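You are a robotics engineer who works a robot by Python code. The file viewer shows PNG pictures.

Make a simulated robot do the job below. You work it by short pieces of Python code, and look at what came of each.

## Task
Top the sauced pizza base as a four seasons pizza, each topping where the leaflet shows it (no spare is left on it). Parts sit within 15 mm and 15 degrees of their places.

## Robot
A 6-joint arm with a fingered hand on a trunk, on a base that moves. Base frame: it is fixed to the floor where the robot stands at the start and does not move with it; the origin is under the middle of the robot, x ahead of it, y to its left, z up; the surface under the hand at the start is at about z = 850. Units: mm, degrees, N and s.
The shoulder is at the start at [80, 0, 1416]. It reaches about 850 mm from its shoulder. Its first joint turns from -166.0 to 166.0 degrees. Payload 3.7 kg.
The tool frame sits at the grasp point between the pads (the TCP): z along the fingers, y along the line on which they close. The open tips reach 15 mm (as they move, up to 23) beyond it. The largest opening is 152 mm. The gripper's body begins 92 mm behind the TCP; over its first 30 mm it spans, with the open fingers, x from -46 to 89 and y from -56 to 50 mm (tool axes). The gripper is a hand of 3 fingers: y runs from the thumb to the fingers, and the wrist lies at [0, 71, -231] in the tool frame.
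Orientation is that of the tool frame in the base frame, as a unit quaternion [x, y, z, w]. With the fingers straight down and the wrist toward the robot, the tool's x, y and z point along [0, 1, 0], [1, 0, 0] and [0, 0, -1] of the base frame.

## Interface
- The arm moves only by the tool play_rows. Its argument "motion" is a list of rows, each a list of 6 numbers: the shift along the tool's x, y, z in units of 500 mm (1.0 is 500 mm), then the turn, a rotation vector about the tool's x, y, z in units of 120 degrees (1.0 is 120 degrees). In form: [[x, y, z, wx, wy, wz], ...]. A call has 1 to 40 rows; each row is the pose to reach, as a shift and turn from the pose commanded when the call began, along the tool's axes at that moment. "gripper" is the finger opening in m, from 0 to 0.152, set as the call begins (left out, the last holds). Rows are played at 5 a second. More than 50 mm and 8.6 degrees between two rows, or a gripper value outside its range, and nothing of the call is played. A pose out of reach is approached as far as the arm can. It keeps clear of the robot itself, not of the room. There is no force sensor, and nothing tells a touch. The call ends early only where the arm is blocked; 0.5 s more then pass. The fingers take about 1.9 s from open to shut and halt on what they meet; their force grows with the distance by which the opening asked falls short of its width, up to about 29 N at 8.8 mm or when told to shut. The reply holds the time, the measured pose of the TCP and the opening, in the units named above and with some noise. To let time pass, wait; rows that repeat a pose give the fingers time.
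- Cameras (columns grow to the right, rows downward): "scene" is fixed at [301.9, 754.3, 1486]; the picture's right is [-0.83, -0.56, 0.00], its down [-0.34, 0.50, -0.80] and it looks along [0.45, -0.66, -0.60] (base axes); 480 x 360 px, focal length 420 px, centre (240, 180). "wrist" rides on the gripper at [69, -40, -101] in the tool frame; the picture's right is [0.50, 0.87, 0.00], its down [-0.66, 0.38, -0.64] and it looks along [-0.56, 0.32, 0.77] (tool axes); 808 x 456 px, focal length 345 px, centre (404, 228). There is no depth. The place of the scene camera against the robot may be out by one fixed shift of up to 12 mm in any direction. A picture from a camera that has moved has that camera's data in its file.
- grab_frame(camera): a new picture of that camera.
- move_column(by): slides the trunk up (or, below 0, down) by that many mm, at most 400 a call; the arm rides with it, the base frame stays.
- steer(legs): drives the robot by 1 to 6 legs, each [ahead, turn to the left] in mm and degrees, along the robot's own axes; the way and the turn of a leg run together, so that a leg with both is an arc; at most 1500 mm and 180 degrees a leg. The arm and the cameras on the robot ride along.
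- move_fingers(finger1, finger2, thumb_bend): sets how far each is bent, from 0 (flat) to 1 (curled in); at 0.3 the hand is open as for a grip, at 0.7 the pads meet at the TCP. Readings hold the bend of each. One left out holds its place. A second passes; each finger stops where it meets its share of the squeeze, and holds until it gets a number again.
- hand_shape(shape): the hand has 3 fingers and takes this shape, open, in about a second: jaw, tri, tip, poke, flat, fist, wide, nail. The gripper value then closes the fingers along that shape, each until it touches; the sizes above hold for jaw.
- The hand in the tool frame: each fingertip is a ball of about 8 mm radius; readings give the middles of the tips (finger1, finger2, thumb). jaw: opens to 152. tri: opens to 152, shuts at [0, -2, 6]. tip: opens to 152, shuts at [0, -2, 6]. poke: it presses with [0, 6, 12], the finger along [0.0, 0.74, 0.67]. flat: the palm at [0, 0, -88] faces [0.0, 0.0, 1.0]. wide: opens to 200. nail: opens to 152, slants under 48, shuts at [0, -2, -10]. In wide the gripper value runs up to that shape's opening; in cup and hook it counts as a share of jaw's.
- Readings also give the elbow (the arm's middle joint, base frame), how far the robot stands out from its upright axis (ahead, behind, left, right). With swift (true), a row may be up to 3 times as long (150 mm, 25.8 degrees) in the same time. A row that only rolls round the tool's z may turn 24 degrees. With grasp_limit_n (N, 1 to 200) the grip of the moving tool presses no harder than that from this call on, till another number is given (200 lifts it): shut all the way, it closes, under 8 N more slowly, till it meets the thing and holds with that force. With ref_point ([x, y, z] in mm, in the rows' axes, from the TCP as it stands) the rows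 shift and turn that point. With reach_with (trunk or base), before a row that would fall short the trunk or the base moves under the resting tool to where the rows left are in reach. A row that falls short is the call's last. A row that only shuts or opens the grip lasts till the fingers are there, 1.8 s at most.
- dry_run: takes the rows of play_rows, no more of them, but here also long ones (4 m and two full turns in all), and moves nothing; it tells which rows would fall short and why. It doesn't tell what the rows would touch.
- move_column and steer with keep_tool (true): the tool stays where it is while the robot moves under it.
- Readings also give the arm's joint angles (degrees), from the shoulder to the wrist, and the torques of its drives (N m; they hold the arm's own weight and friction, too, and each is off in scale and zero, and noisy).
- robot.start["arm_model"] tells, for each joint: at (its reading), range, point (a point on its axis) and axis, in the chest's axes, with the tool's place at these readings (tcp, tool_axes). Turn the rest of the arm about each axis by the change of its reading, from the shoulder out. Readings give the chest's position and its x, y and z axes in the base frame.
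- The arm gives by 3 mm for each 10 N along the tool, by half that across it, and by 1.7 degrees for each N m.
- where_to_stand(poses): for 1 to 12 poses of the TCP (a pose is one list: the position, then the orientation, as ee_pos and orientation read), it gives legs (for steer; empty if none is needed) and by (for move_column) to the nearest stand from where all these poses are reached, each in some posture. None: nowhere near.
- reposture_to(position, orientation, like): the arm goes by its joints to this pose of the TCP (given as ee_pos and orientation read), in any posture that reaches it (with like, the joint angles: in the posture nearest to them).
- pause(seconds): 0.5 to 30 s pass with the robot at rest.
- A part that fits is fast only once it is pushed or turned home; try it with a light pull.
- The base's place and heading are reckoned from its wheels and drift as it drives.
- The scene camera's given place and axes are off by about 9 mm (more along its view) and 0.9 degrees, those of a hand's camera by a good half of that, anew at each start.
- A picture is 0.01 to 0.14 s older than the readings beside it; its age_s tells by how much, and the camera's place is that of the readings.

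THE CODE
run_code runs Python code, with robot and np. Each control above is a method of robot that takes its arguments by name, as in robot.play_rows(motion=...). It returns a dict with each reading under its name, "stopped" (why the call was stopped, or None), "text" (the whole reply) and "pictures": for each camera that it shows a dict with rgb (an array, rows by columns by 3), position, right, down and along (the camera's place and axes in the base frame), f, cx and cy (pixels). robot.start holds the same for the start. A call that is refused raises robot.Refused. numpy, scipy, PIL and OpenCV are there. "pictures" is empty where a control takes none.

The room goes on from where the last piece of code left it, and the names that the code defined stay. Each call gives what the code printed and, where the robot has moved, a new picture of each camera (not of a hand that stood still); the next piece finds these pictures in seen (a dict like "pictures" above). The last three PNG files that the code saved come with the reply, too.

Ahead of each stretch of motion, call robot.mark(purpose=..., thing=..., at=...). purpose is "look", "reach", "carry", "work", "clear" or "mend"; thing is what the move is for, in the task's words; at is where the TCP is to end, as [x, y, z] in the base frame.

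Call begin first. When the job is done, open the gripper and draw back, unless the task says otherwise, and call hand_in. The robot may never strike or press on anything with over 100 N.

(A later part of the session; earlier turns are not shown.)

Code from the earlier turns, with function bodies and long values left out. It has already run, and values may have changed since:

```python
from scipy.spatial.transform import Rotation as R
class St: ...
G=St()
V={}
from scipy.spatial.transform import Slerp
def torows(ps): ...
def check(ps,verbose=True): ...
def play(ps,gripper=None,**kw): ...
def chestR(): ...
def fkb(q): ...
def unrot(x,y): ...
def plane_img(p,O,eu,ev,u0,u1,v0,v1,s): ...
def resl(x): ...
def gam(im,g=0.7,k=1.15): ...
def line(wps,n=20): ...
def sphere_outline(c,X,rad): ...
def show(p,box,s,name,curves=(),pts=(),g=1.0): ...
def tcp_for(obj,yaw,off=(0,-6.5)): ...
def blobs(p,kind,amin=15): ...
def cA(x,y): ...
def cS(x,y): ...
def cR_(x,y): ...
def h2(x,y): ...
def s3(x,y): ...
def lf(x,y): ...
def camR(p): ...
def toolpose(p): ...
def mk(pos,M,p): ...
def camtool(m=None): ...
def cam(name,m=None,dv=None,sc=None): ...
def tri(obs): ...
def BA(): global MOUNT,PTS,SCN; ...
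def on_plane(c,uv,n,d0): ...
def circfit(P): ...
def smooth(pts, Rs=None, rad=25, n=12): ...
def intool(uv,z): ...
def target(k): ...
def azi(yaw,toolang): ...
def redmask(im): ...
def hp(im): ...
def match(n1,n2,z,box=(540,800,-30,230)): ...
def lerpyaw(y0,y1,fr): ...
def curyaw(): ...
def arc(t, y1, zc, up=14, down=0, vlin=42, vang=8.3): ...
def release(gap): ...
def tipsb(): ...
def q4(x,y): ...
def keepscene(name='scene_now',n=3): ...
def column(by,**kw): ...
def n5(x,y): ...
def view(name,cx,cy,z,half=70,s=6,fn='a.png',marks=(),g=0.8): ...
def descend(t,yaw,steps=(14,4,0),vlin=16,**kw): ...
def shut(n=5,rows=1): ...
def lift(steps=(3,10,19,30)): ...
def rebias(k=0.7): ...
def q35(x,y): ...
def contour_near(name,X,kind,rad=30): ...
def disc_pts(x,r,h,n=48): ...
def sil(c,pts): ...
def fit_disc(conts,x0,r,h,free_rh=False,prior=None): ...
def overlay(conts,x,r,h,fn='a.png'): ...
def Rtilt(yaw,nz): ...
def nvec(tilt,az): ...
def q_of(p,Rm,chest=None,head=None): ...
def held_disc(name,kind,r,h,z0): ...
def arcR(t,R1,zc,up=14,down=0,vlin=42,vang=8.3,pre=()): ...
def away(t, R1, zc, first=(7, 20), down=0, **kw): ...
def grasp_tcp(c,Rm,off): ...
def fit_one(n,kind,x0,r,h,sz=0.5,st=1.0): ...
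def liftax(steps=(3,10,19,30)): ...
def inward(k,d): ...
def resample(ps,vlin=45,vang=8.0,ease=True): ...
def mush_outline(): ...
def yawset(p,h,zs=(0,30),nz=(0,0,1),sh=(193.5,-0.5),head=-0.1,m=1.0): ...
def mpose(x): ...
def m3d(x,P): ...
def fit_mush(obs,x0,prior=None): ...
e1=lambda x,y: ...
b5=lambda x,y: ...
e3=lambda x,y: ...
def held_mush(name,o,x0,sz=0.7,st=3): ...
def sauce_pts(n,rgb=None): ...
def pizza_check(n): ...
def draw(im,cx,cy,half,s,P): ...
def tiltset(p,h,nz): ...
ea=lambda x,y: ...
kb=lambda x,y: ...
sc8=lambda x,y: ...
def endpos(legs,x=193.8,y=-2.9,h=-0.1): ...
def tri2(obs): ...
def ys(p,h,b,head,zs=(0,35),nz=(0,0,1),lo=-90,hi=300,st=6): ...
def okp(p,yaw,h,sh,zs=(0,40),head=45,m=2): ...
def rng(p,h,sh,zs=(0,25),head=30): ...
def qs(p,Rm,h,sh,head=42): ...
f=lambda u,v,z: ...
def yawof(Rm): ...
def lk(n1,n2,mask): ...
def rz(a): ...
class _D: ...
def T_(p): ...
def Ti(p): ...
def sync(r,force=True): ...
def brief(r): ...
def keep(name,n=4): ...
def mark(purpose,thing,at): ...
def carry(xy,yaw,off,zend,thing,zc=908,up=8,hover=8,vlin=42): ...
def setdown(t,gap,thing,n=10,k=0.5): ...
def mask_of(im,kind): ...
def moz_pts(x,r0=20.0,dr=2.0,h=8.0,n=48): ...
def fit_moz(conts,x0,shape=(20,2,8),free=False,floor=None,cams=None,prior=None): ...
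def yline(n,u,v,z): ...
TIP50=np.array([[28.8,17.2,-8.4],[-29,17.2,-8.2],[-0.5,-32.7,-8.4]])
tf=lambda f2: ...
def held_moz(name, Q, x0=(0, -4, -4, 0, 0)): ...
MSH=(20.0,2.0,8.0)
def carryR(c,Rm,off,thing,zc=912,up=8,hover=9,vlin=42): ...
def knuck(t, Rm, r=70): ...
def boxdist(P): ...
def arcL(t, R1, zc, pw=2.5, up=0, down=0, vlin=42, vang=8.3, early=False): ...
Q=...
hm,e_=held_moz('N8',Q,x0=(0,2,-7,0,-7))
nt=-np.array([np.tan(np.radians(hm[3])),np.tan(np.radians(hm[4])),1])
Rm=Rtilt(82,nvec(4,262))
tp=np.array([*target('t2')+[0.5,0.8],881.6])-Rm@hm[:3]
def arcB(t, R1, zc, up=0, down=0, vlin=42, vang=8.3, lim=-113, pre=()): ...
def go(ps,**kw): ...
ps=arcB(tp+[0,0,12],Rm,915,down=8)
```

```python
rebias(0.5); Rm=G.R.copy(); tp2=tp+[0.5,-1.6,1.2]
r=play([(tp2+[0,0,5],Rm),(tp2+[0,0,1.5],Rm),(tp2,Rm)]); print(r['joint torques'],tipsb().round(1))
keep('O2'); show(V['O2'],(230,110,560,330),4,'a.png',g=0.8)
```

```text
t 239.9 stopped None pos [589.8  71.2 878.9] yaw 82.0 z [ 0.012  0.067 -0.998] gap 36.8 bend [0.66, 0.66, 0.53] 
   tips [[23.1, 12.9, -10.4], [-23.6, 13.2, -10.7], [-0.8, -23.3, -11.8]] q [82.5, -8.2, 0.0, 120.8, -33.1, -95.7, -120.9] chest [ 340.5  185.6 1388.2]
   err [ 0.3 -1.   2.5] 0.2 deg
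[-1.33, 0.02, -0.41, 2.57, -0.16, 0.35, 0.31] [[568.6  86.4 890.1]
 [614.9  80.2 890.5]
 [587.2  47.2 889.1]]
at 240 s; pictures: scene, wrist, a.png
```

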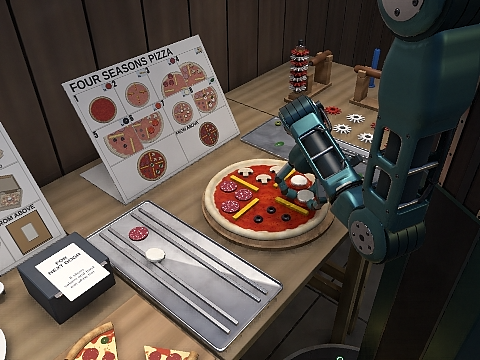

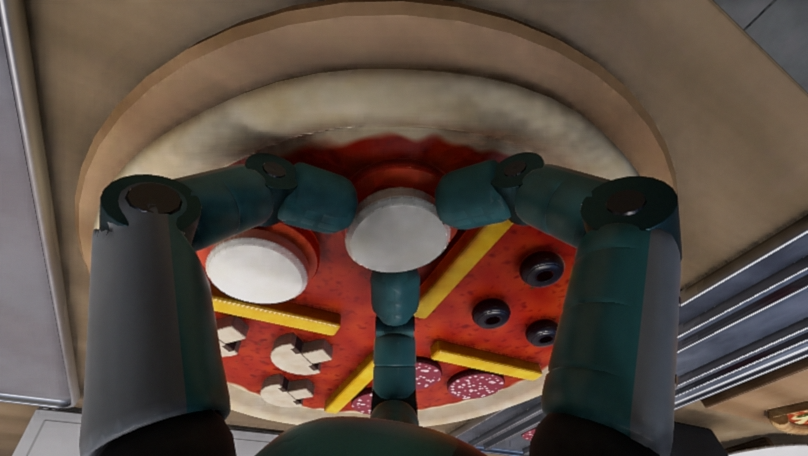

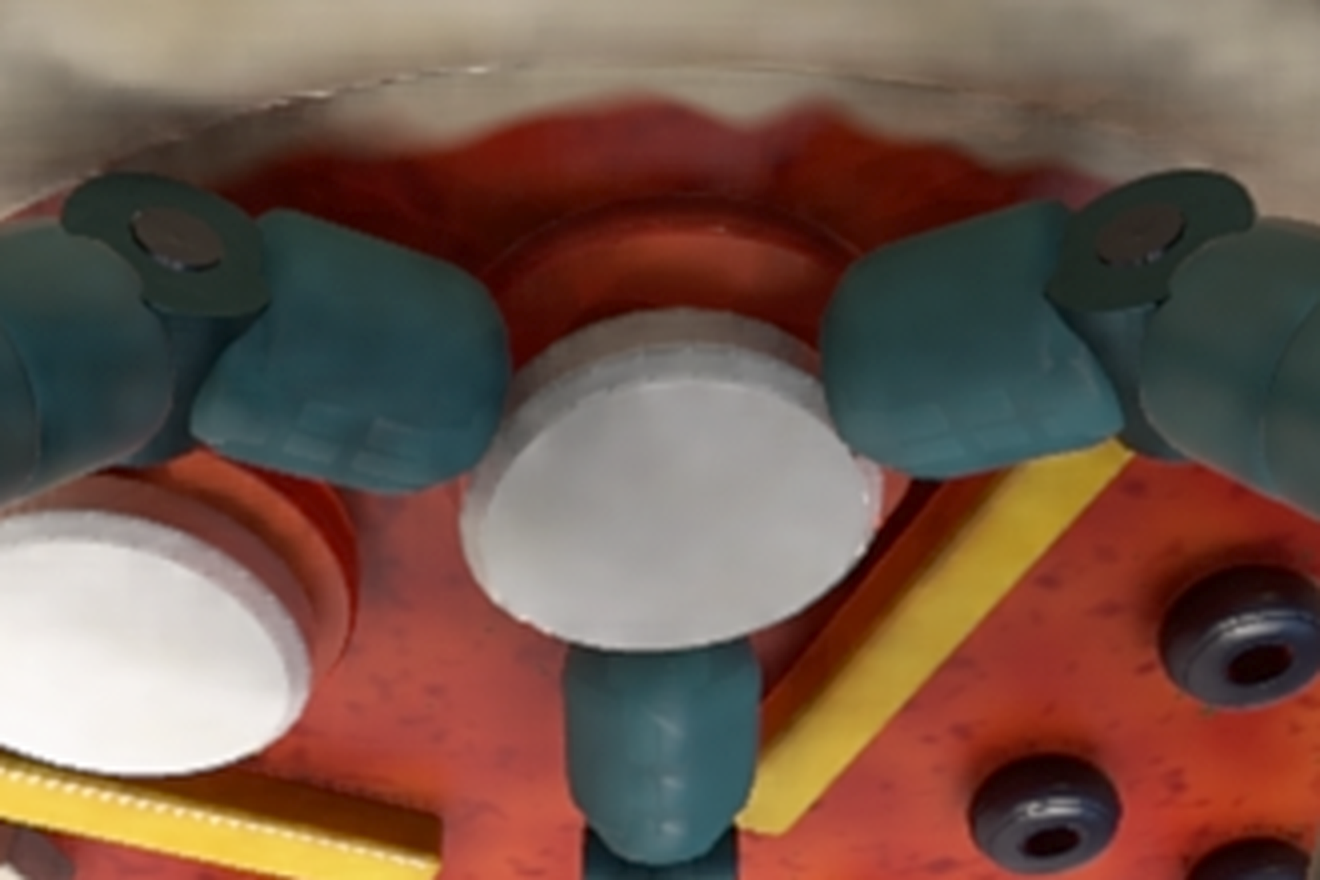

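```python
mark('clear','mozzarella slice',G.mp+[0,0,22])
r=play([(G.p+[0,0,2.8],G.R.copy())]); print(r['joint torques'])
r=play([(G.p.copy(),G.R.copy())],gripper=46,grasp_limit_n=10); print(r['joint torques'],tipsb().round(1))
keep('O3'); show(V['O3'],(230,110,560,330),4,'a.png',g=0.8)
```

```text
t 240.6 stopped None pos [590.7  72.1 879.2] yaw 82.0 z [ 0.014  0.067 -0.998] gap 36.5 bend [0.66, 0.66, 0.53] 
   tips [[23.1, 12.9, -10.4], [-23.6, 13.2, -10.7], [-0.2, -25.5, -11.3]] q [82.2, -8.3, 0.0, 121.0, -33.2, -96.0, -120.8] chest [ 340.3  184.4 1389. ]
   err [ 1.2 -0.1  0. ] 0.3 deg
[-0.43, 1.34, -0.75, 2.83, 0.02, 0.35, 0.17]
t 242.0 stopped None pos [589.8  71.8 878.6] yaw 82.2 z [ 0.012  0.069 -0.998] gap 47.7 bend [0.62, 0.63, 0.48] 
   tips [[28.1, 16.0, -9.9], [-26.9, 15.4, -9.8], [0.6, -31.8, -10.3]] q [82.4, -8.3, 0.0, 120.8, -33.0, -95.8, -120.8] chest [ 340.1  184.4 1387.1]
   err [ 0.3 -0.4 -0.6] 0.2 deg
[-0.76, 1.43, -0.08, 4.15, -0.36, 0.56, 0.2] [[564.   90.7 889.5]
 [618.4  82.6 889.5]
 [584.7  39.7 886.6]]
at 242 s; pictures: scene, wrist, a.png
```

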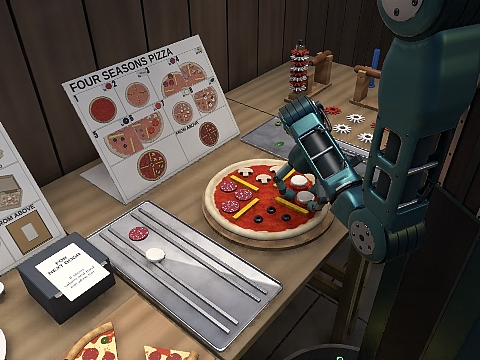

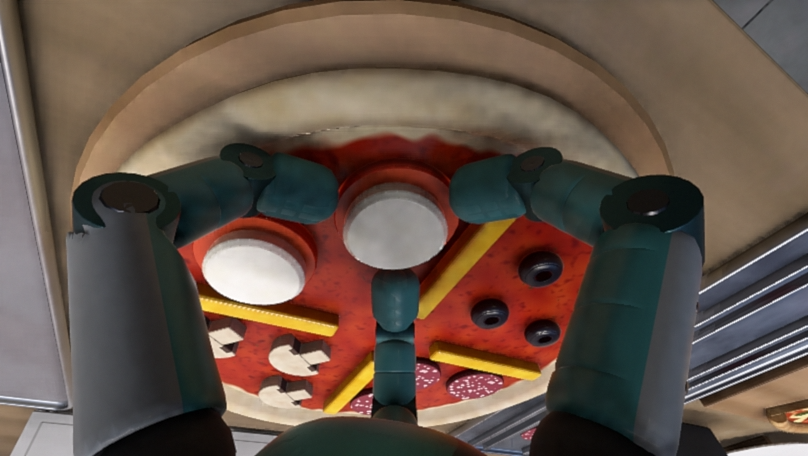

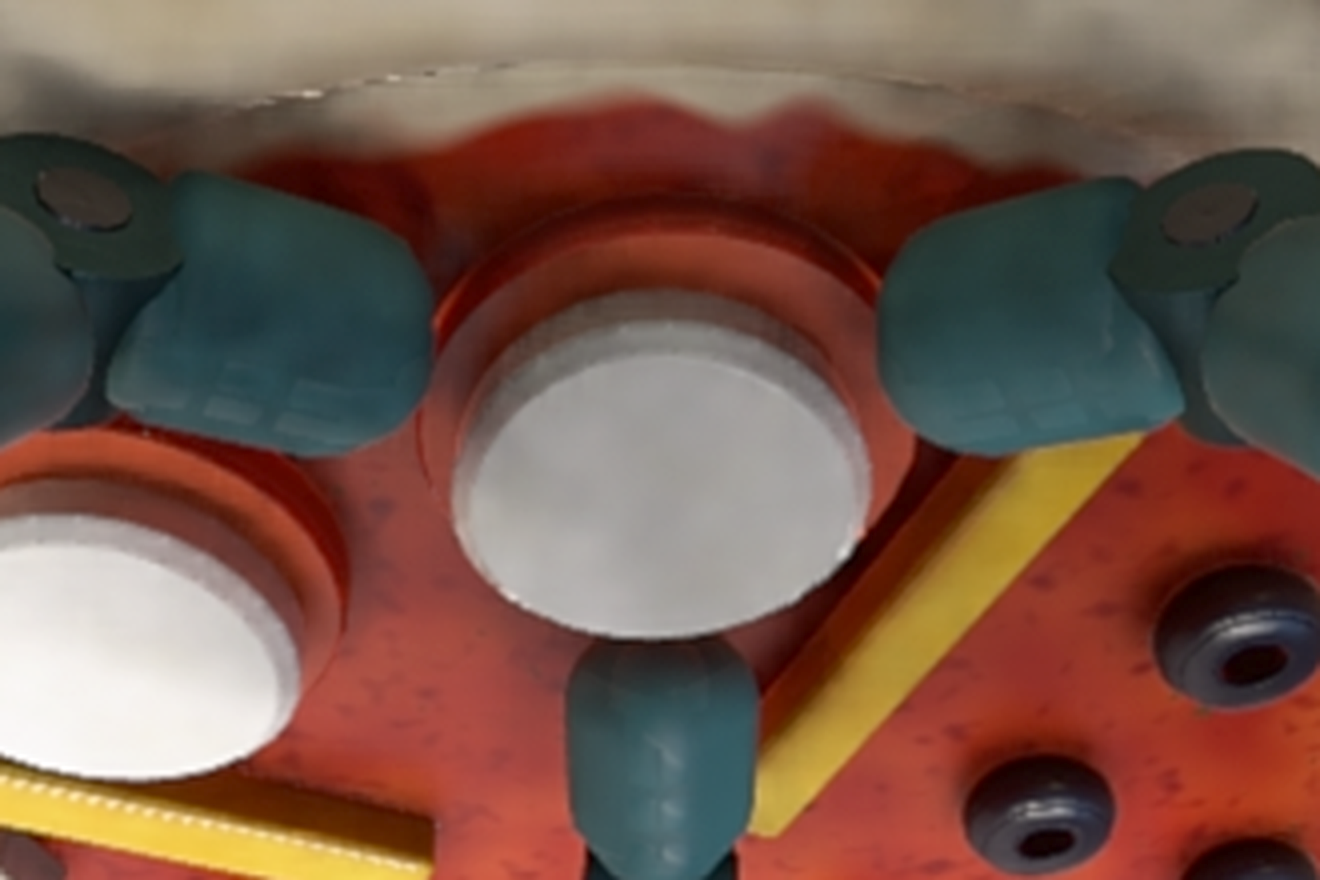

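```python
mark('clear','mozzarella slice',G.mp+[0,0,26]); r=lift((3,11,24))
keep('O4'); pizza_check('O4')
rebias(0.6)
Rg=Rtilt(144,nvec(15,264)); c3=np.array([768.5,380.5,862.0]); tg=c3-Rg@np.array([0,-1.5,-3.3])
print(tg,(tg+TIP50@Rg.T).round(1),q_of(tg,Rg),[boxdist(k).min().round(1) for k in knuck(tg,Rg)])
mark('reach','mozzarella slice',tg)
ps=arcB(tg+[0,-4,36],Rg,920,down=6); print(min(boxdist(k).min() for p in ps for k in knuck(*p)))
r=go(ps,gripper=50)
keep('P1')
show(V['P1'],(230,110,560,330),4,'b.png',g=0.8,curves=[sil(cam('P1'),moz_pts([*c3,-1.5,-15],*MSH)[0])[0]])
view('O4',660,85,879.5,half=100,s=5,fn='a.png',marks=[(*target('c'),20)]);
```

```text
t 243.1 stopped None pos [589.6  71.2 902.7] yaw 82.2 z [ 0.014  0.069 -0.998] gap 45.5 bend [0.62, 0.63, 0.49] 
   tips [[28.1, 16.0, -9.9], [-26.9, 15.4, -9.8], [0.2, -30.4, -9.5]] q [82.7, -7.0, 0.0, 125.2, -33.3, -100.4, -124.2] chest [ 340.2  184.3 1387.1]
   err [ 0.1 -1.  -0.5] 0.3 deg
pizza [674.1 101.9] 390
[767.37308128 382.20568623 859.00655906] [[736.4 367.4 862.9]
 [770.2 412.5 875.7]
 [794.  361.8 863. ]] [32.0, 7.0, 99.0, -21.0, -78.0, -120.0] [np.float64(114.8), np.float64(35.3), np.float64(106.7)]
bump 0 rows 11
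47.04165175282693
t 245.6 stopped None pos [765.6 379.5 895.7] yaw 144.9 z [ 0.028  0.257 -0.966] gap 49.7 bend [0.61, 0.6, 0.49] 
   tips [[28.9, 16.9, -8.1], [-29.1, 16.8, -8.3], [-0.1, -32.4, -8.3]] q [32.1, 7.3, 0.0, 106.3, -20.2, -85.2, -122.9] chest [ 339.8  184.4 1387.1]
   err [-1.7  1.3  0.7] 0.1 deg
at 246 s; pictures: scene, wrist, b.png, a.png
```

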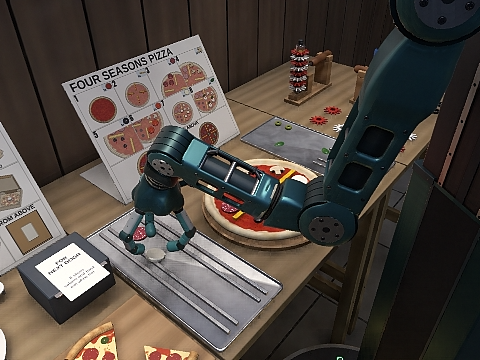

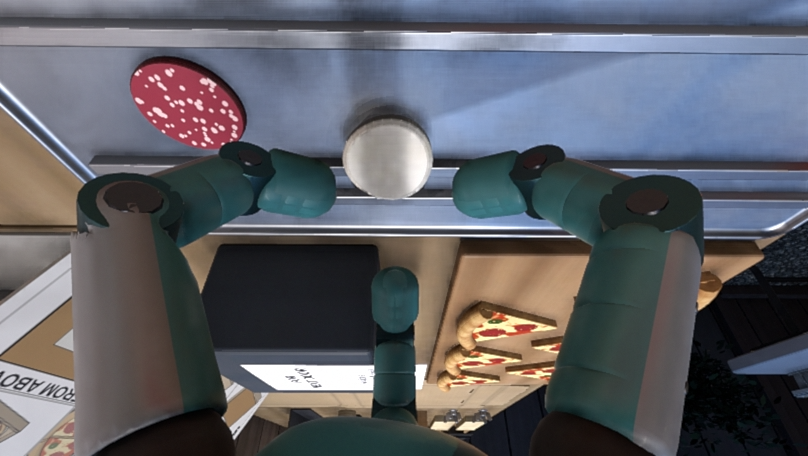

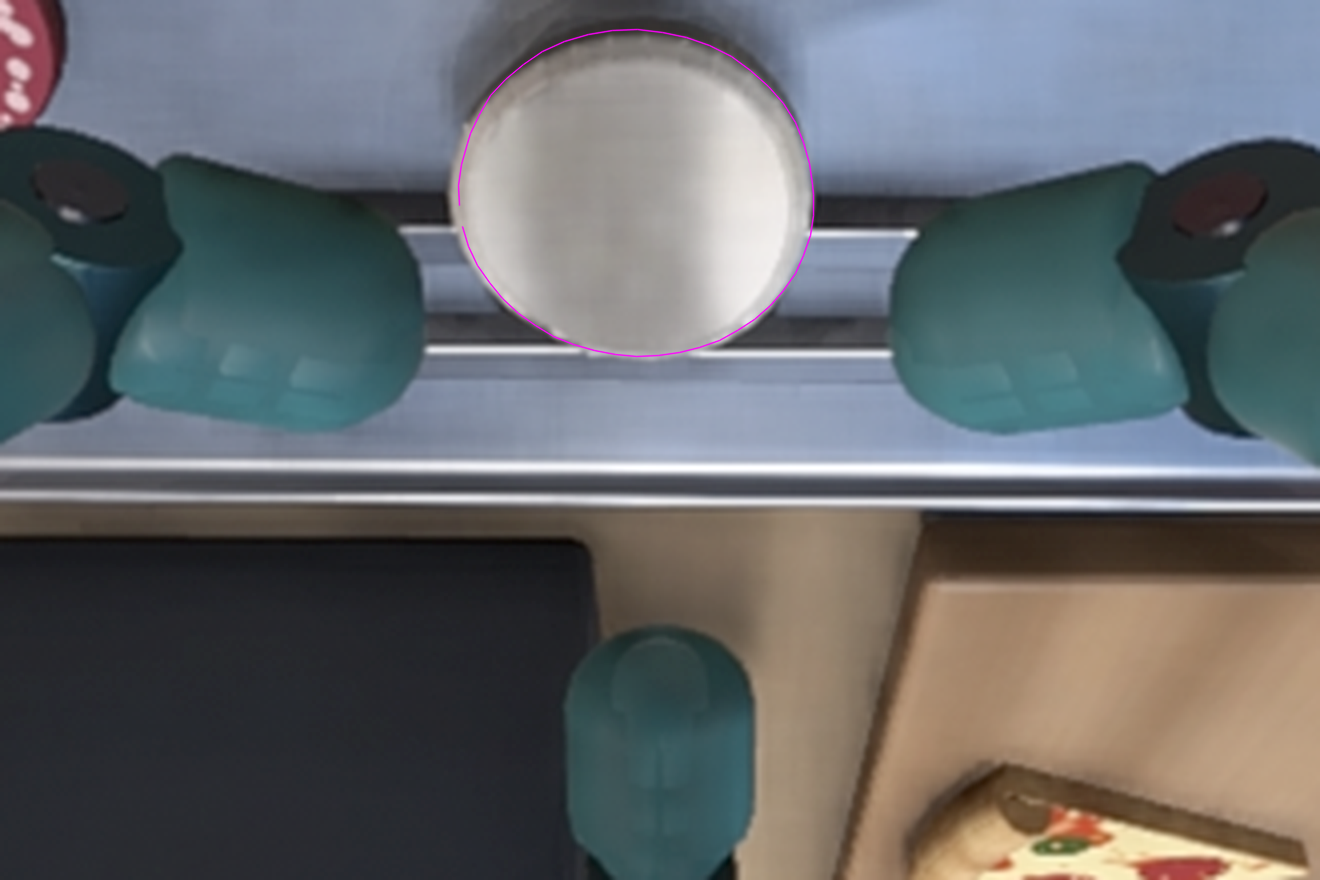

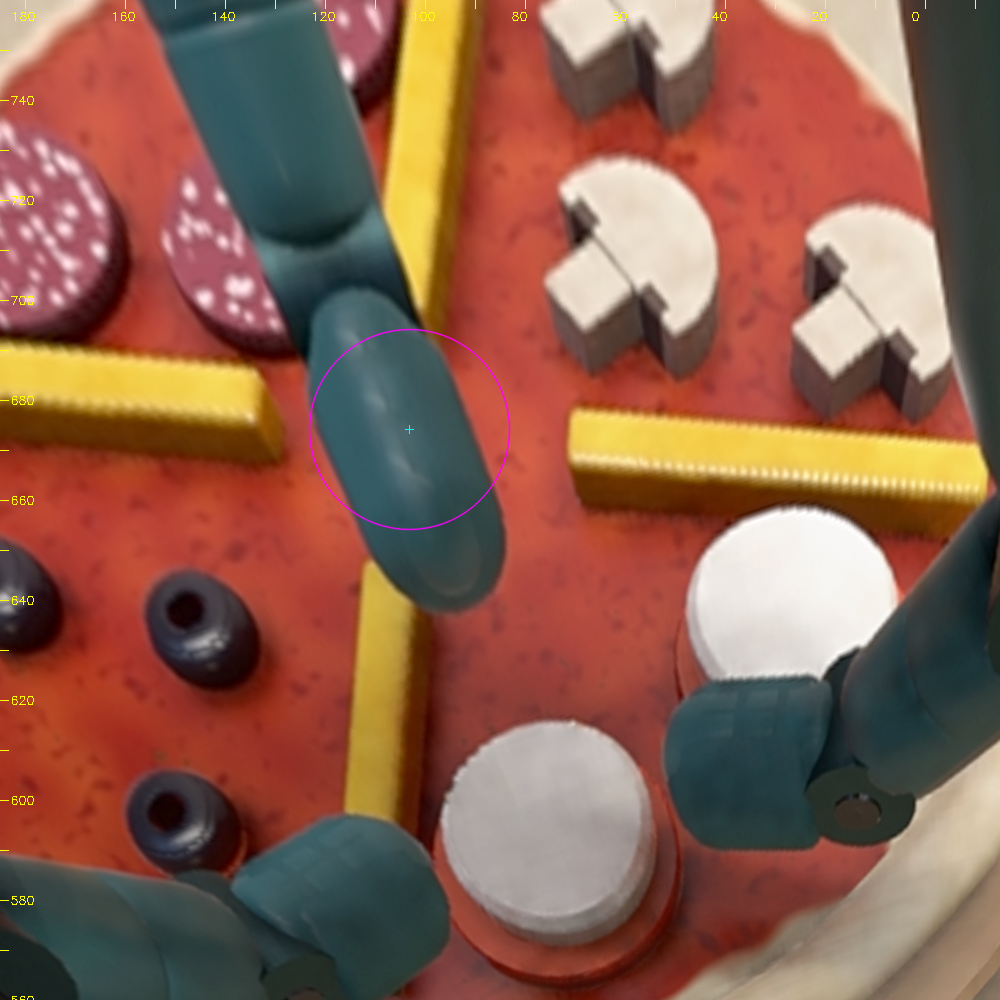

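```python
rebias(0.6); tg=tg+[0.5,0,0.5]
r=go([(tg+[0,-2,17],Rg),(tg+[0,-0.7,6],Rg),(tg+[0,0,1.5],Rg),(tg,Rg)]); print(tipsb().round(1),r['joint torques'])
keep('P2x'); show(V['P2x'],(230,110,560,330),4,'a.png',g=0.8,curves=[sil(cam('P2x'),moz_pts([*c3,-1.5,-15],*MSH)[0])[0]])
```

```text
t 246.5 stopped None pos [767.1 380.8 859.4] yaw 144.9 z [ 0.028  0.257 -0.966] gap 49.6 bend [0.61, 0.6, 0.49] 
   tips [[28.9, 16.9, -8.1], [-29.1, 16.8, -8.3], [-0.1, -32.4, -8.3]] q [32.0, 6.4, 0.0, 99.6, -20.7, -78.0, -120.1] chest [ 339.9  184.5 1387.2]
   err [-0.8 -1.4 -0.1] 0.1 deg
[[736.3 365.8 862.9]
 [770.2 411.  876.1]
 [793.2 360.3 863.3]] [-1.18, 5.17, -0.62, 4.49, -0.3, 0.65, 0.24]
at 246 s; pictures: scene, wrist, a.png
```

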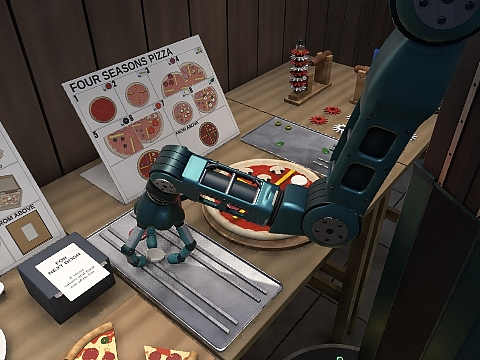

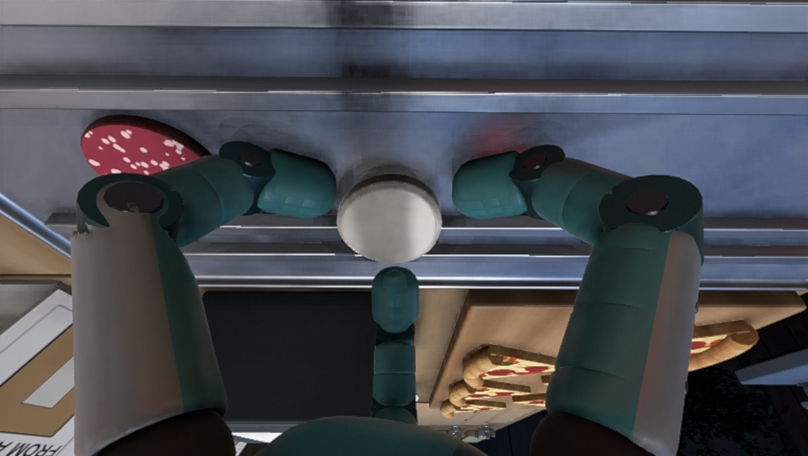

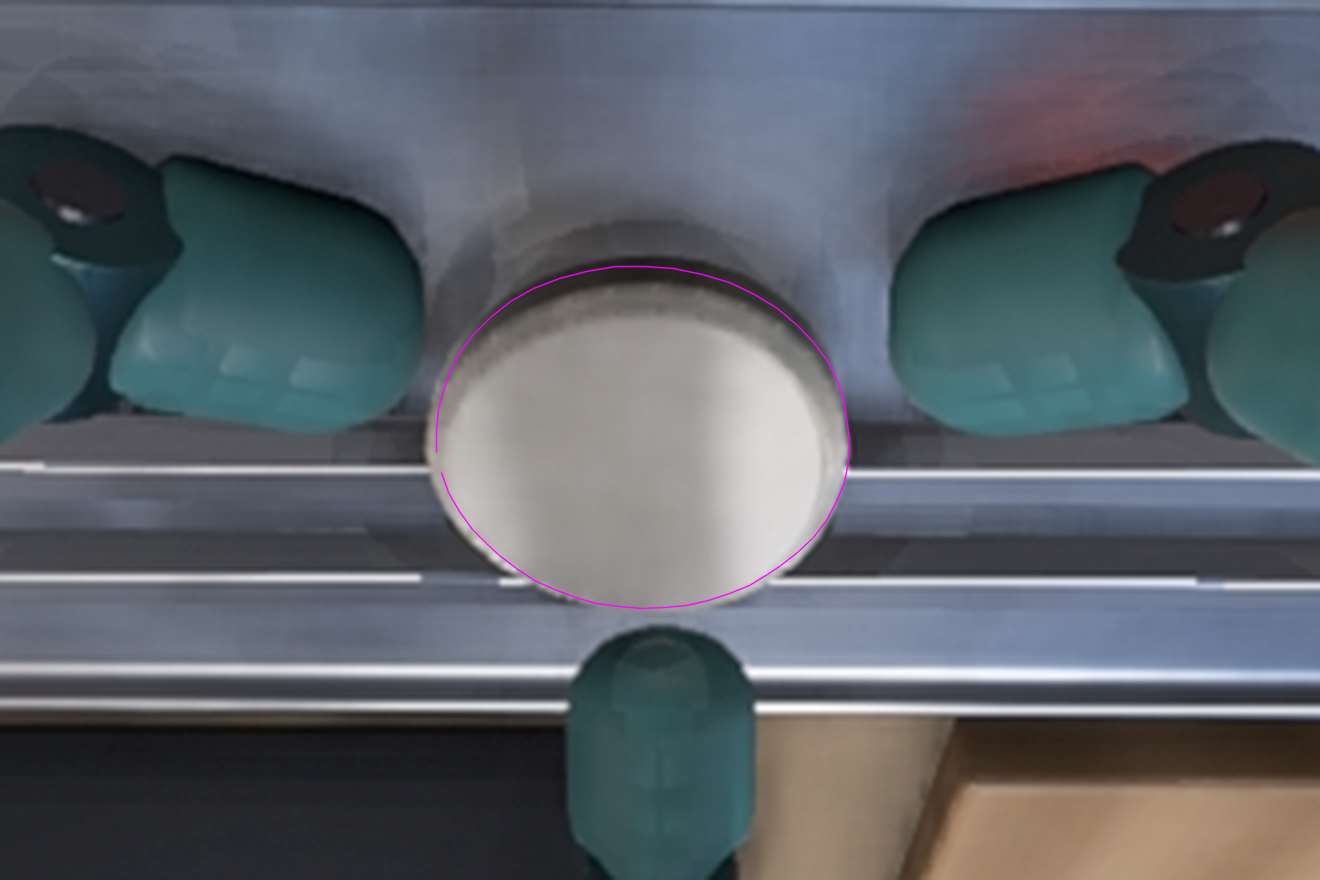

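```python
G.p=G.p+[0.6,0,-0.8]
r=shut(5); print(tipsb().round(1))
mark('carry','mozzarella slice',[*target('c'),877])
r=lift((3,9,18,27))
keep('P3'); show(V['P3'],(230,110,560,330),4,'a.png',g=0.8)
```

```text
t 247.9 stopped None pos [767.1 380.8 859.2] yaw 144.9 z [ 0.028  0.257 -0.966] gap 36.1 bend [0.66, 0.67, 0.52] 
   tips [[22.5, 12.5, -10.0], [-20.9, 11.5, -11.0], [-0.8, -26.3, -9.6]] q [32.0, 6.3, 0.0, 99.6, -20.7, -77.9, -120.0] chest [ 340.   184.5 1387.1]
   err [-1.4 -1.4  0.5] 0.1 deg
[[743.6 367.8 865.4]
 [769.7 400.9 876. ]
 [788.7 364.  865.3]]
t 249.2 stopped None pos [767.5 382.7 885. ] yaw 144.9 z [ 0.028  0.257 -0.966] gap 36.1 bend [0.66, 0.67, 0.52] 
   tips [[22.5, 12.5, -10.0], [-20.9, 11.5, -11.0], [-0.8, -26.3, -9.6]] q [31.7, 7.2, 0.0, 104.3, -20.5, -83.2, -121.8] chest [ 340.   184.6 1387.1]
   err [-0.9  0.5 -0.7] 0.1 deg
at 249 s; pictures: scene, wrist, a.png
```

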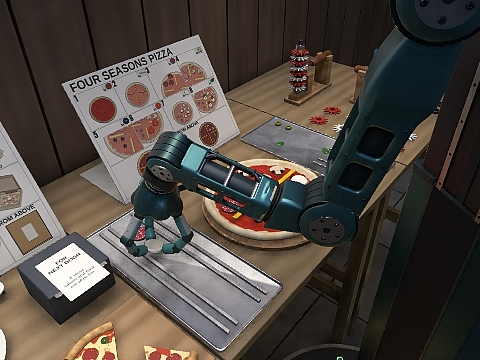

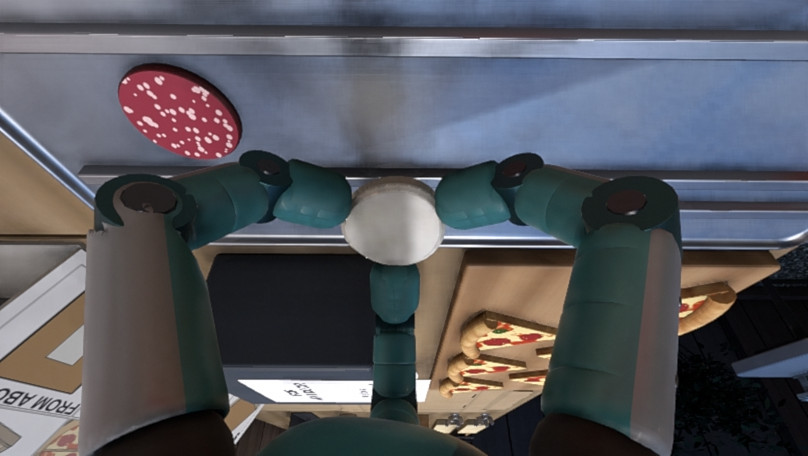

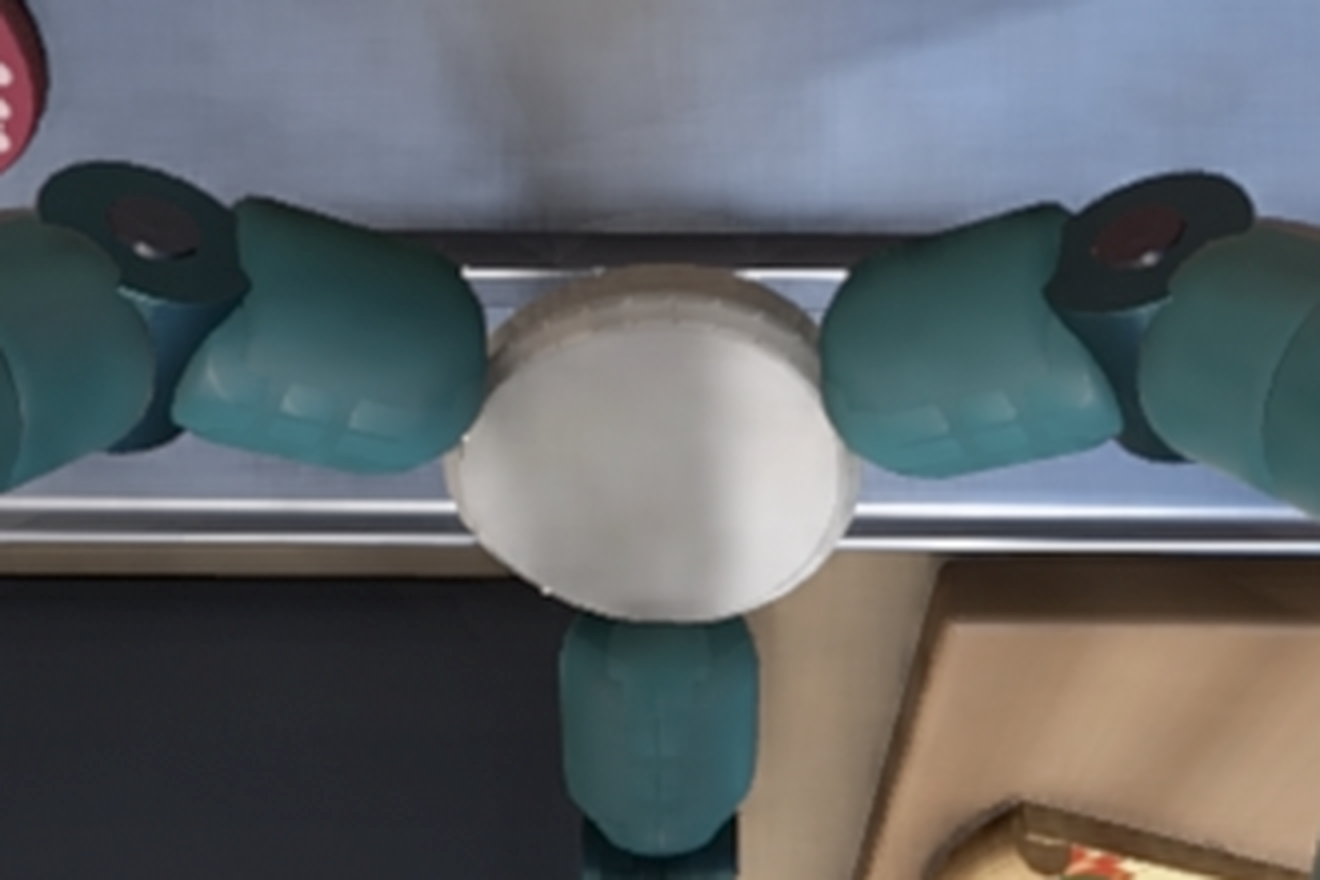

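```python
Q=np.array([(443,470),(490,335),(540,292),(600,268),(670,263),(740,280),(795,315),(820,345),(861,470),(850,520),(810,570),(750,608),(680,623),(610,617),(540,590),(480,545),(455,510)])/4+[230,110]
hm,e_=held_moz('P3',Q,x0=(0,-1,-4,0,0)); print(hm.round(1),e_)
def boxpts(a,b,w,z):
    a=np.array(a,float);b=np.array(b,float);d=(b-a)/np.linalg.norm(b-a);n=np.array([-d[1],d[0]])
    return np.array([[*(a+d*s+n*t),z] for s in np.arange(0,np.linalg.norm(b-a),1.5) for t in np.linspace(-w/2,w/2,5)])
def discpts(c,r,z): return np.array([[c[0]+rr*np.cos(t),c[1]+rr*np.sin(t),z] for rr in np.arange(r,0,-3) for t in np.linspace(0,2*np.pi,int(4*rr)+3)])
OBS=np.vstack([boxpts((696,105),(786,96),10,879.5),boxpts((646,107.5),(556,116.5),10,879.5),boxpts((681,133),(690,223),10,879.5),boxpts((672.5,71),(663,-19),10,879.5),
  discpts((711,133),20,877),discpts((709,58),19,880),boxpts((692,72),(704,60),12,880),discpts((634,145),11,880.5),discpts((630.5,26.5),20,885),discpts((590,74),20,885)])
from scipy.spatial import cKDTree
KD=cKDTree(OBS)
def fingerlines(t,Rm,rs):
    out=[]
    for a,r_ in zip((60,-60,180),rs):
        u=np.array([np.sin(np.radians(a)),np.cos(np.radians(a)),0])
        P=np.array([u*r_+[0,0,-10],u*(r_+19)+[0,0,-16],u*(r_+37)+[0,0,-45]])
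        out.append(np.vstack([np.linspace(P[i],P[i+1],12) for i in range(2)]))
    return t+np.vstack(out)@Rm.T
def lowest(xy,Rm,hm,rs0=(25.7,24,26.3),dr=5.5):
    for zc in np.arange(875,890,0.25):
        t=np.array([*xy,zc])-Rm@hm[:3]
        dp=t+moz_pts(hm,*MSH)[0]@Rm.T
        if dp[:,2].min()<872: continue
        ok=True
        for k in (0,0.5,1):
            F=fingerlines(t,Rm,[x+dr*k for x in rs0])
            if KD.query(F)[0].min()<10.3 or F[:,2].min()<882.3: ok=False
        if ok: return zc,dp[:,2].min()-872,t
res2=[]
for yw in range(40,185,5):
    best=None
    for tl in (0,4,8,11):
        for az_ in (range(0,360,30) if tl else [0]):
            Rm=Rtilt(yw,nvec(tl,az_)); o=lowest((672.5,102.5),Rm,hm)
            if o and (best is None or o[0]<best[0]-0.2): best=(o[0],round(o[1],1),tl,az_,q_of(o[2],Rm),q_of(o[2],Rm,[*G.chest[:2],1475]))
    print(yw,best)
```

```text
[ 0.7 -0.9 -4.8 -3.1  2.9] 0.6890161230029274
40 (np.float64(880.75), np.float64(1.0), 8, 180, [70.0, 5.0, 106.0, -37.0, -121.0, -73.0], [70.0, 4.0, 88.0, -32.0, -105.0, -61.0])
45 (np.float64(880.75), np.float64(1.0), 8, 180, [70.0, 4.0, 107.0, -38.0, -118.0, -77.0], [70.0, 3.0, 89.0, -33.0, -103.0, -65.0])
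50 (np.float64(881.0), np.float64(0.4), 11, 180, [70.0, 2.0, 110.0, -37.0, -114.0, -79.0], [70.0, 0.0, 92.0, -34.0, -98.0, -68.0])
55 (np.float64(881.25), np.float64(1.5), 8, 180, [69.0, 2.0, 109.0, -39.0, -113.0, -84.0], [69.0, 1.0, 91.0, -36.0, -98.0, -72.0])
60 (np.float64(881.75), np.float64(2.1), 8, 210, [71.0, 3.0, 109.0, -36.0, -111.0, -91.0], [71.0, 2.0, 91.0, -33.0, -96.0, -80.0])
65 (np.float64(883.0), np.float64(4.5), 4, 180, [67.0, 3.0, 108.0, -41.0, -110.0, -94.0], [67.0, 2.0, 90.0, -38.0, -95.0, -81.0])
70 (np.float64(883.75), np.float64(5.3), 4, 180, [67.0, 2.0, 110.0, -41.0, -107.0, -98.0], [67.0, 1.0, 92.0, -39.0, -92.0, -85.0])
75 (np.float64(884.5), np.float64(6.7), 4, 120, [64.0, 2.0, 109.0, -45.0, -105.0, -100.0], [64.0, 1.0, 91.0, -43.0, -91.0, -87.0])
80 (np.float64(884.25), np.float64(6.5), 4, 120, [64.0, 1.0, 110.0, -44.0, -102.0, -104.0], [64.0, -0.0, 92.0, -43.0, -88.0, -91.0])
85 (np.float64(883.75), np.float64(6.1), 4, 120, [64.0, -1.0, 111.0, -43.0, -99.0, -108.0], [64.0, -1.0, 93.0, -43.0, -85.0, -95.0])
90 (np.float64(884.0), np.float64(7.0), 4, 90, [64.0, -0.0, 111.0, -43.0, -97.0, -112.0], [64.0, -1.0, 93.0, -43.0, -83.0, -99.0])
95 (np.float64(884.0), np.float64(7.7), 4, 60, [64.0, -0.0, 111.0, -42.0, -96.0, -118.0], [64.0, -1.0, 92.0, -42.0, -81.0, -105.0])
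100 (np.float64(884.25), np.float64(7.7), 4, 30, [65.0, 0.0, 111.0, -39.0, -94.0, -123.0], [65.0, -1.0, 93.0, -40.0, -79.0, -111.0])
105 (np.float64(884.25), np.float64(7.0), 4, 0, [67.0, 0.0, 112.0, -35.0, -92.0, -129.0], [67.0, -1.0, 94.0, -36.0, -77.0, -118.0])
110 (np.float64(884.25), np.float64(6.9), 4, 0, [68.0, -1.0, 113.0, -32.0, -90.0, -133.0], [68.0, -2.0, 95.0, -34.0, -74.0, -123.0])
115 (np.float64(884.75), np.float64(7.4), 0, 0, [70.0, -4.0, 116.0, -28.0, -84.0, -137.0], [70.0, -5.0, 98.0, -31.0, -67.0, -127.0])
120 (np.float64(884.75), np.float64(7.4), 0, 0, [71.0, -5.0, 117.0, -26.0, -81.0, -142.0], [71.0, -6.0, 99.0, -28.0, -64.0, -132.0])
125 (np.float64(884.5), np.float64(7.2), 0, 0, [72.0, -5.0, 118.0, -22.0, -79.0, -147.0], [72.0, -7.0, 100.0, -25.0, -61.0, -139.0])
130 (np.float64(884.5), np.float64(7.2), 0, 0, [73.0, -6.0, 118.0, -19.0, -77.0, -152.0], [73.0, -7.0, 100.0, -22.0, -59.0, -145.0])
135 (np.float64(884.5), np.float64(6.3), 4, 210, [77.0, -8.0, 120.0, -11.0, -72.0, -159.0], [77.0, -9.0, 102.0, -13.0, -53.0, -154.0])
140 (np.float64(883.25), np.float64(5.1), 4, 210, [78.0, -9.0, 120.0, -7.0, -70.0, -165.0], [78.0, -10.0, 102.0, -8.0, -51.0, -162.0])
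145 (np.float64(882.25), np.float64(3.1), 8, 210, [83.0, -10.0, 120.0, 3.0, -66.0, -173.0], [83.0, -11.0, 102.0, 4.0, -47.0, -175.0])
150 (np.float64(881.0), np.float64(1.5), 8, 240, [86.0, -8.0, 118.0, 9.0, -71.0, 180.0], [86.0, -8.0, 100.0, 10.0, -52.0, 176.0])
155 (np.float64(880.75), np.float64(2.4), 4, 240, [83.0, -7.0, 119.0, 7.0, -71.0, 175.0], [83.0, -8.0, 100.0, 9.0, -52.0, 172.0])
160 (np.float64(880.75), np.float64(3.1), 8, 150, [81.0, -13.0, 121.0, 6.0, -61.0, 170.0], [81.0, -13.0, 102.0, 8.0, -42.0, 167.0])
165 (np.float64(880.75), np.float64(2.6), 8, 180, [87.0, -12.0, 120.0, 18.0, -64.0, 160.0], [87.0, -12.0, 101.0, 22.0, -46.0, 152.0])
170 (np.float64(881.25), np.float64(3.2), 8, 180, [88.0, -12.0, 120.0, 22.0, -66.0, 153.0], [88.0, -12.0, 101.0, 27.0, -48.0, 144.0])
175 (np.float64(881.5), np.float64(3.5), 8, 180, [89.0, -11.0, 120.0, 26.0, -68.0, 147.0], [89.0, -11.0, 101.0, 31.0, -51.0, 136.0])
180 (np.float64(881.75), np.float64(3.2), 8, 210, [93.0, -8.0, 117.0, 32.0, -74.0, 142.0], [93.0, -9.0, 99.0, 37.0, -59.0, 130.0])
at 249 s; pictures: none, as the robot has not moved
```

```python
rebias(0.5)
mark('carry','mozzarella slice',[672,103,877])
r=column(82)
Rm=Rtilt(48,nvec(8,180)); o=lowest((672.5,102.5),Rm,hm); print(o); tp=o[2]
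ps=arcB(tp+[0,0,14],Rm,915,down=6); print([q_of(*p)[4] for p in ps])
r=go(ps)
keep('P4'); pizza_check('P4')
view('P4',672,100,879.5,half=70,s=6,fn='a.png',marks=[(*target('c'),20),(696,105),(646,107.5),(681,133),(672.5,71)]);
```

```text
t 250.7 stopped None pos [767.3 382.7 966. ] yaw 144.9 z [ 0.028  0.257 -0.966] gap 36.1 bend [0.66, 0.67, 0.52] 
   tips [[22.5, 12.5, -10.0], [-20.9, 11.5, -11.0], [-0.8, -26.3, -9.6]] q [31.8, 7.2, 0.0, 103.9, -20.5, -82.8, -121.7] chest [ 341.3  184.7 1471. ]
   err [-0.7  0.2 -1.4]
(np.float64(881.0), np.float64(1.2674672649750391), array([674.24946459, 102.6919232 , 876.39435871]))
bump 0 rows 14
[-85.0, -88.0, -90.0, -93.0, -95.0, -97.0, -99.0, -101.0, -102.0, -104.0, -105.0, -106.0, -106.0, -105.0]
t 253.9 stopped None pos [674.2 103.2 889.2] yaw 48.5 z [ 0.136  0.001 -0.991] gap 35.7 bend [0.66, 0.67, 0.52] 
   tips [[22.5, 12.5, -10.0], [-20.9, 11.5, -11.0], [-0.8, -26.3, -9.6]] q [69.2, 2.1, 0.0, 94.1, -34.7, -104.5, -69.8] chest [ 341.3  184.8 1471. ]
   err [-0.   0.5 -1.2] 0.3 deg
pizza [674.5 102.1] 549
at 254 s; pictures: scene, wrist, a.png
```

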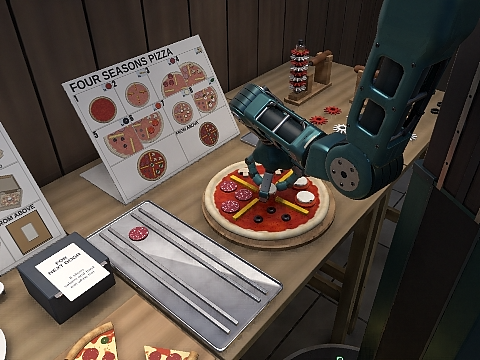

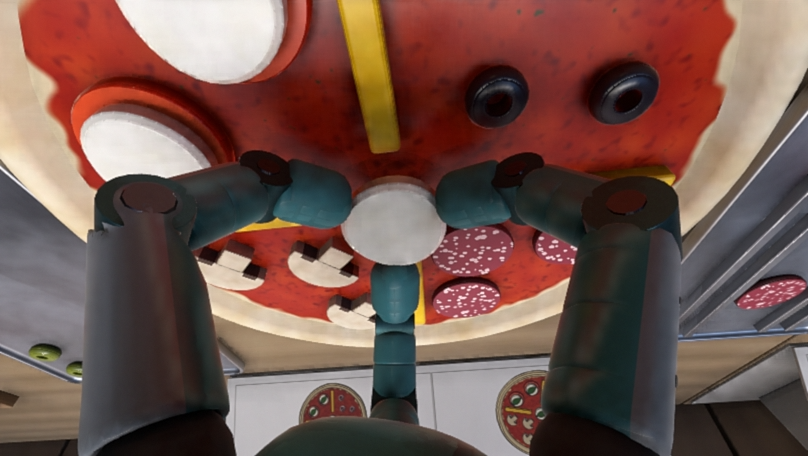

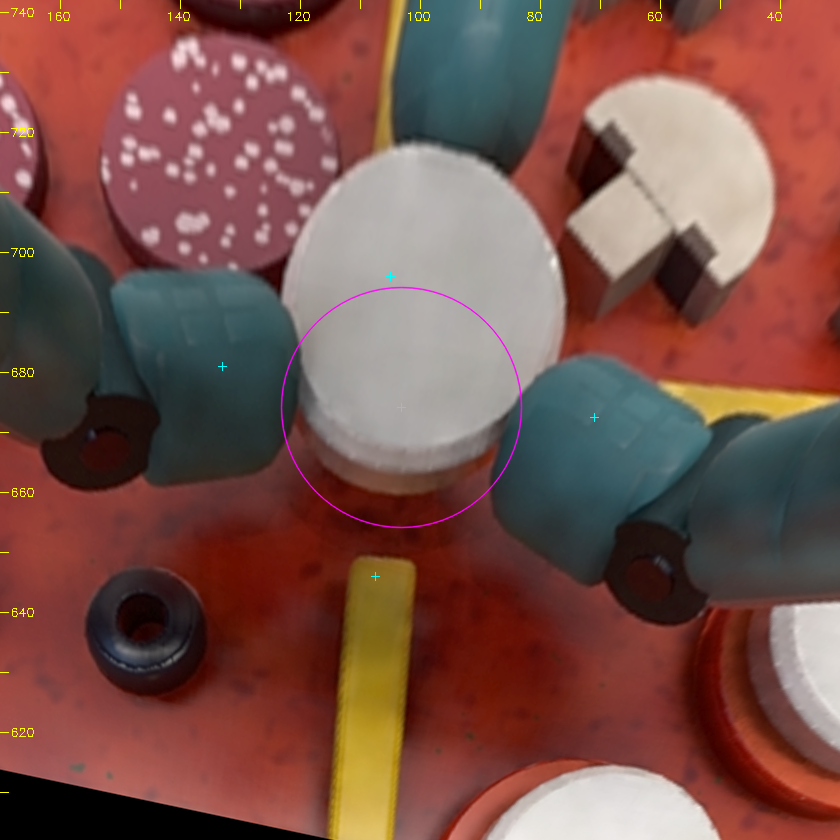

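```python
rebias(0.6); Rm=G.R.copy(); tp2=tp+[-0.3,-0.7,2.0]
r=play([(tp2+[0,0,5],Rm),(tp2+[0,0,1.5],Rm),(tp2,Rm)]); print(r['joint torques'],tipsb().round(1))
keep('P5'); show(V['P5'],(230,110,560,330),4,'a.png',g=0.8)
```

```text
t 254.8 stopped None pos [672.1 101.8 879.3] yaw 48.7 z [ 0.138  0.001 -0.99 ] gap 35.7 bend [0.66, 0.67, 0.52] 
   tips [[22.5, 12.5, -10.0], [-20.9, 11.5, -11.0], [-0.8, -26.3, -9.6]] q [69.3, 2.3, 0.0, 91.2, -34.4, -102.2, -68.3] chest [ 341.2  184.7 1471. ]
   err [-1.9 -0.1  0.9] 0.4 deg
[-1.06, 4.49, -0.41, 4.05, -0.41, 0.18, 0.32] [[662.3 126.1 888. ]
 [693.6  96.5 893.4]
 [654.   81.6 886.5]]
at 255 s; pictures: scene, wrist, a.png
```

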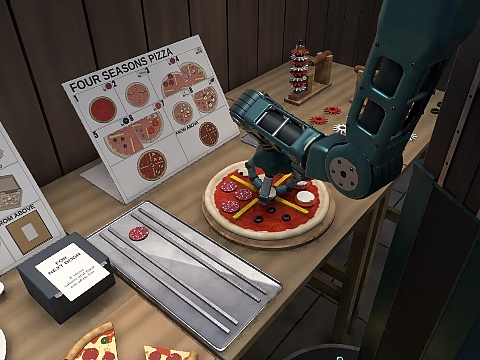

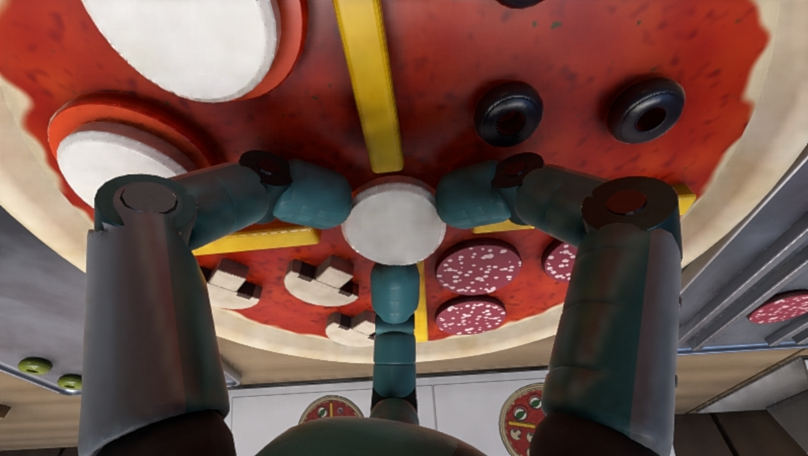

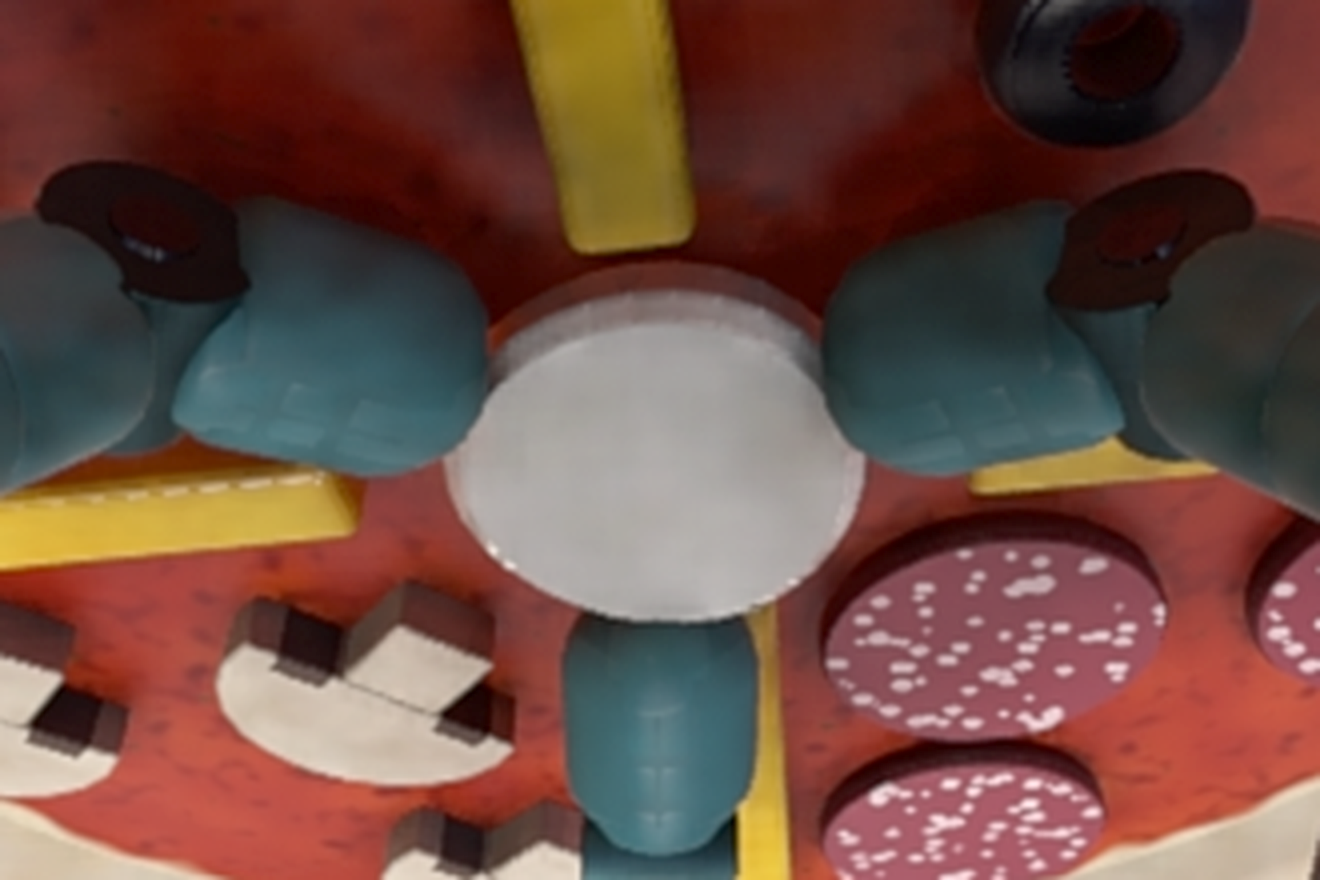

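```python
r=play([(G.p+[1.8,0.5,-0.5],G.R.copy())])
mark('clear','mozzarella slice',G.mp+[0,0,25])
r=play([(G.p.copy(),G.R.copy())],gripper=46,grasp_limit_n=10); print(r['joint torques'],tipsb().round(1))
keep('P6'); show(V['P6'],(230,110,560,330),4,'a.png',g=0.8)
```

```text
t 255.3 stopped None pos [674.1 102.  877.8] yaw 48.6 z [ 0.136  0.002 -0.991] gap 35.7 bend [0.66, 0.67, 0.52] 
   tips [[22.5, 12.5, -10.0], [-20.9, 11.5, -11.0], [-0.8, -26.3, -9.6]] q [69.3, 2.5, 0.0, 90.9, -34.4, -102.2, -68.3] chest [ 341.2  184.7 1471. ]
   err [-1.7 -0.5 -0.1] 0.4 deg
t 256.5 stopped None pos [674.1 102.  877.9] yaw 48.6 z [ 0.136  0.002 -0.991] gap 46.8 bend [0.62, 0.63, 0.49] 
   tips [[27.5, 16.1, -9.9], [-26.2, 15.5, -9.5], [-0.5, -32.1, -10.7]] q [69.3, 2.5, 0.0, 90.9, -34.4, -102.2, -68.3] chest [ 341.2  184.7 1471. ]
   err [-1.7 -0.5  0. ] 0.4 deg
[-0.54, 4.26, -0.33, 3.35, -0.38, 0.07, 0.26] [[662.9 132.3 886.4]
 [702.4  96.2 891.4]
 [651.9  77.7 885.6]]
at 257 s; pictures: scene, wrist, a.png
```

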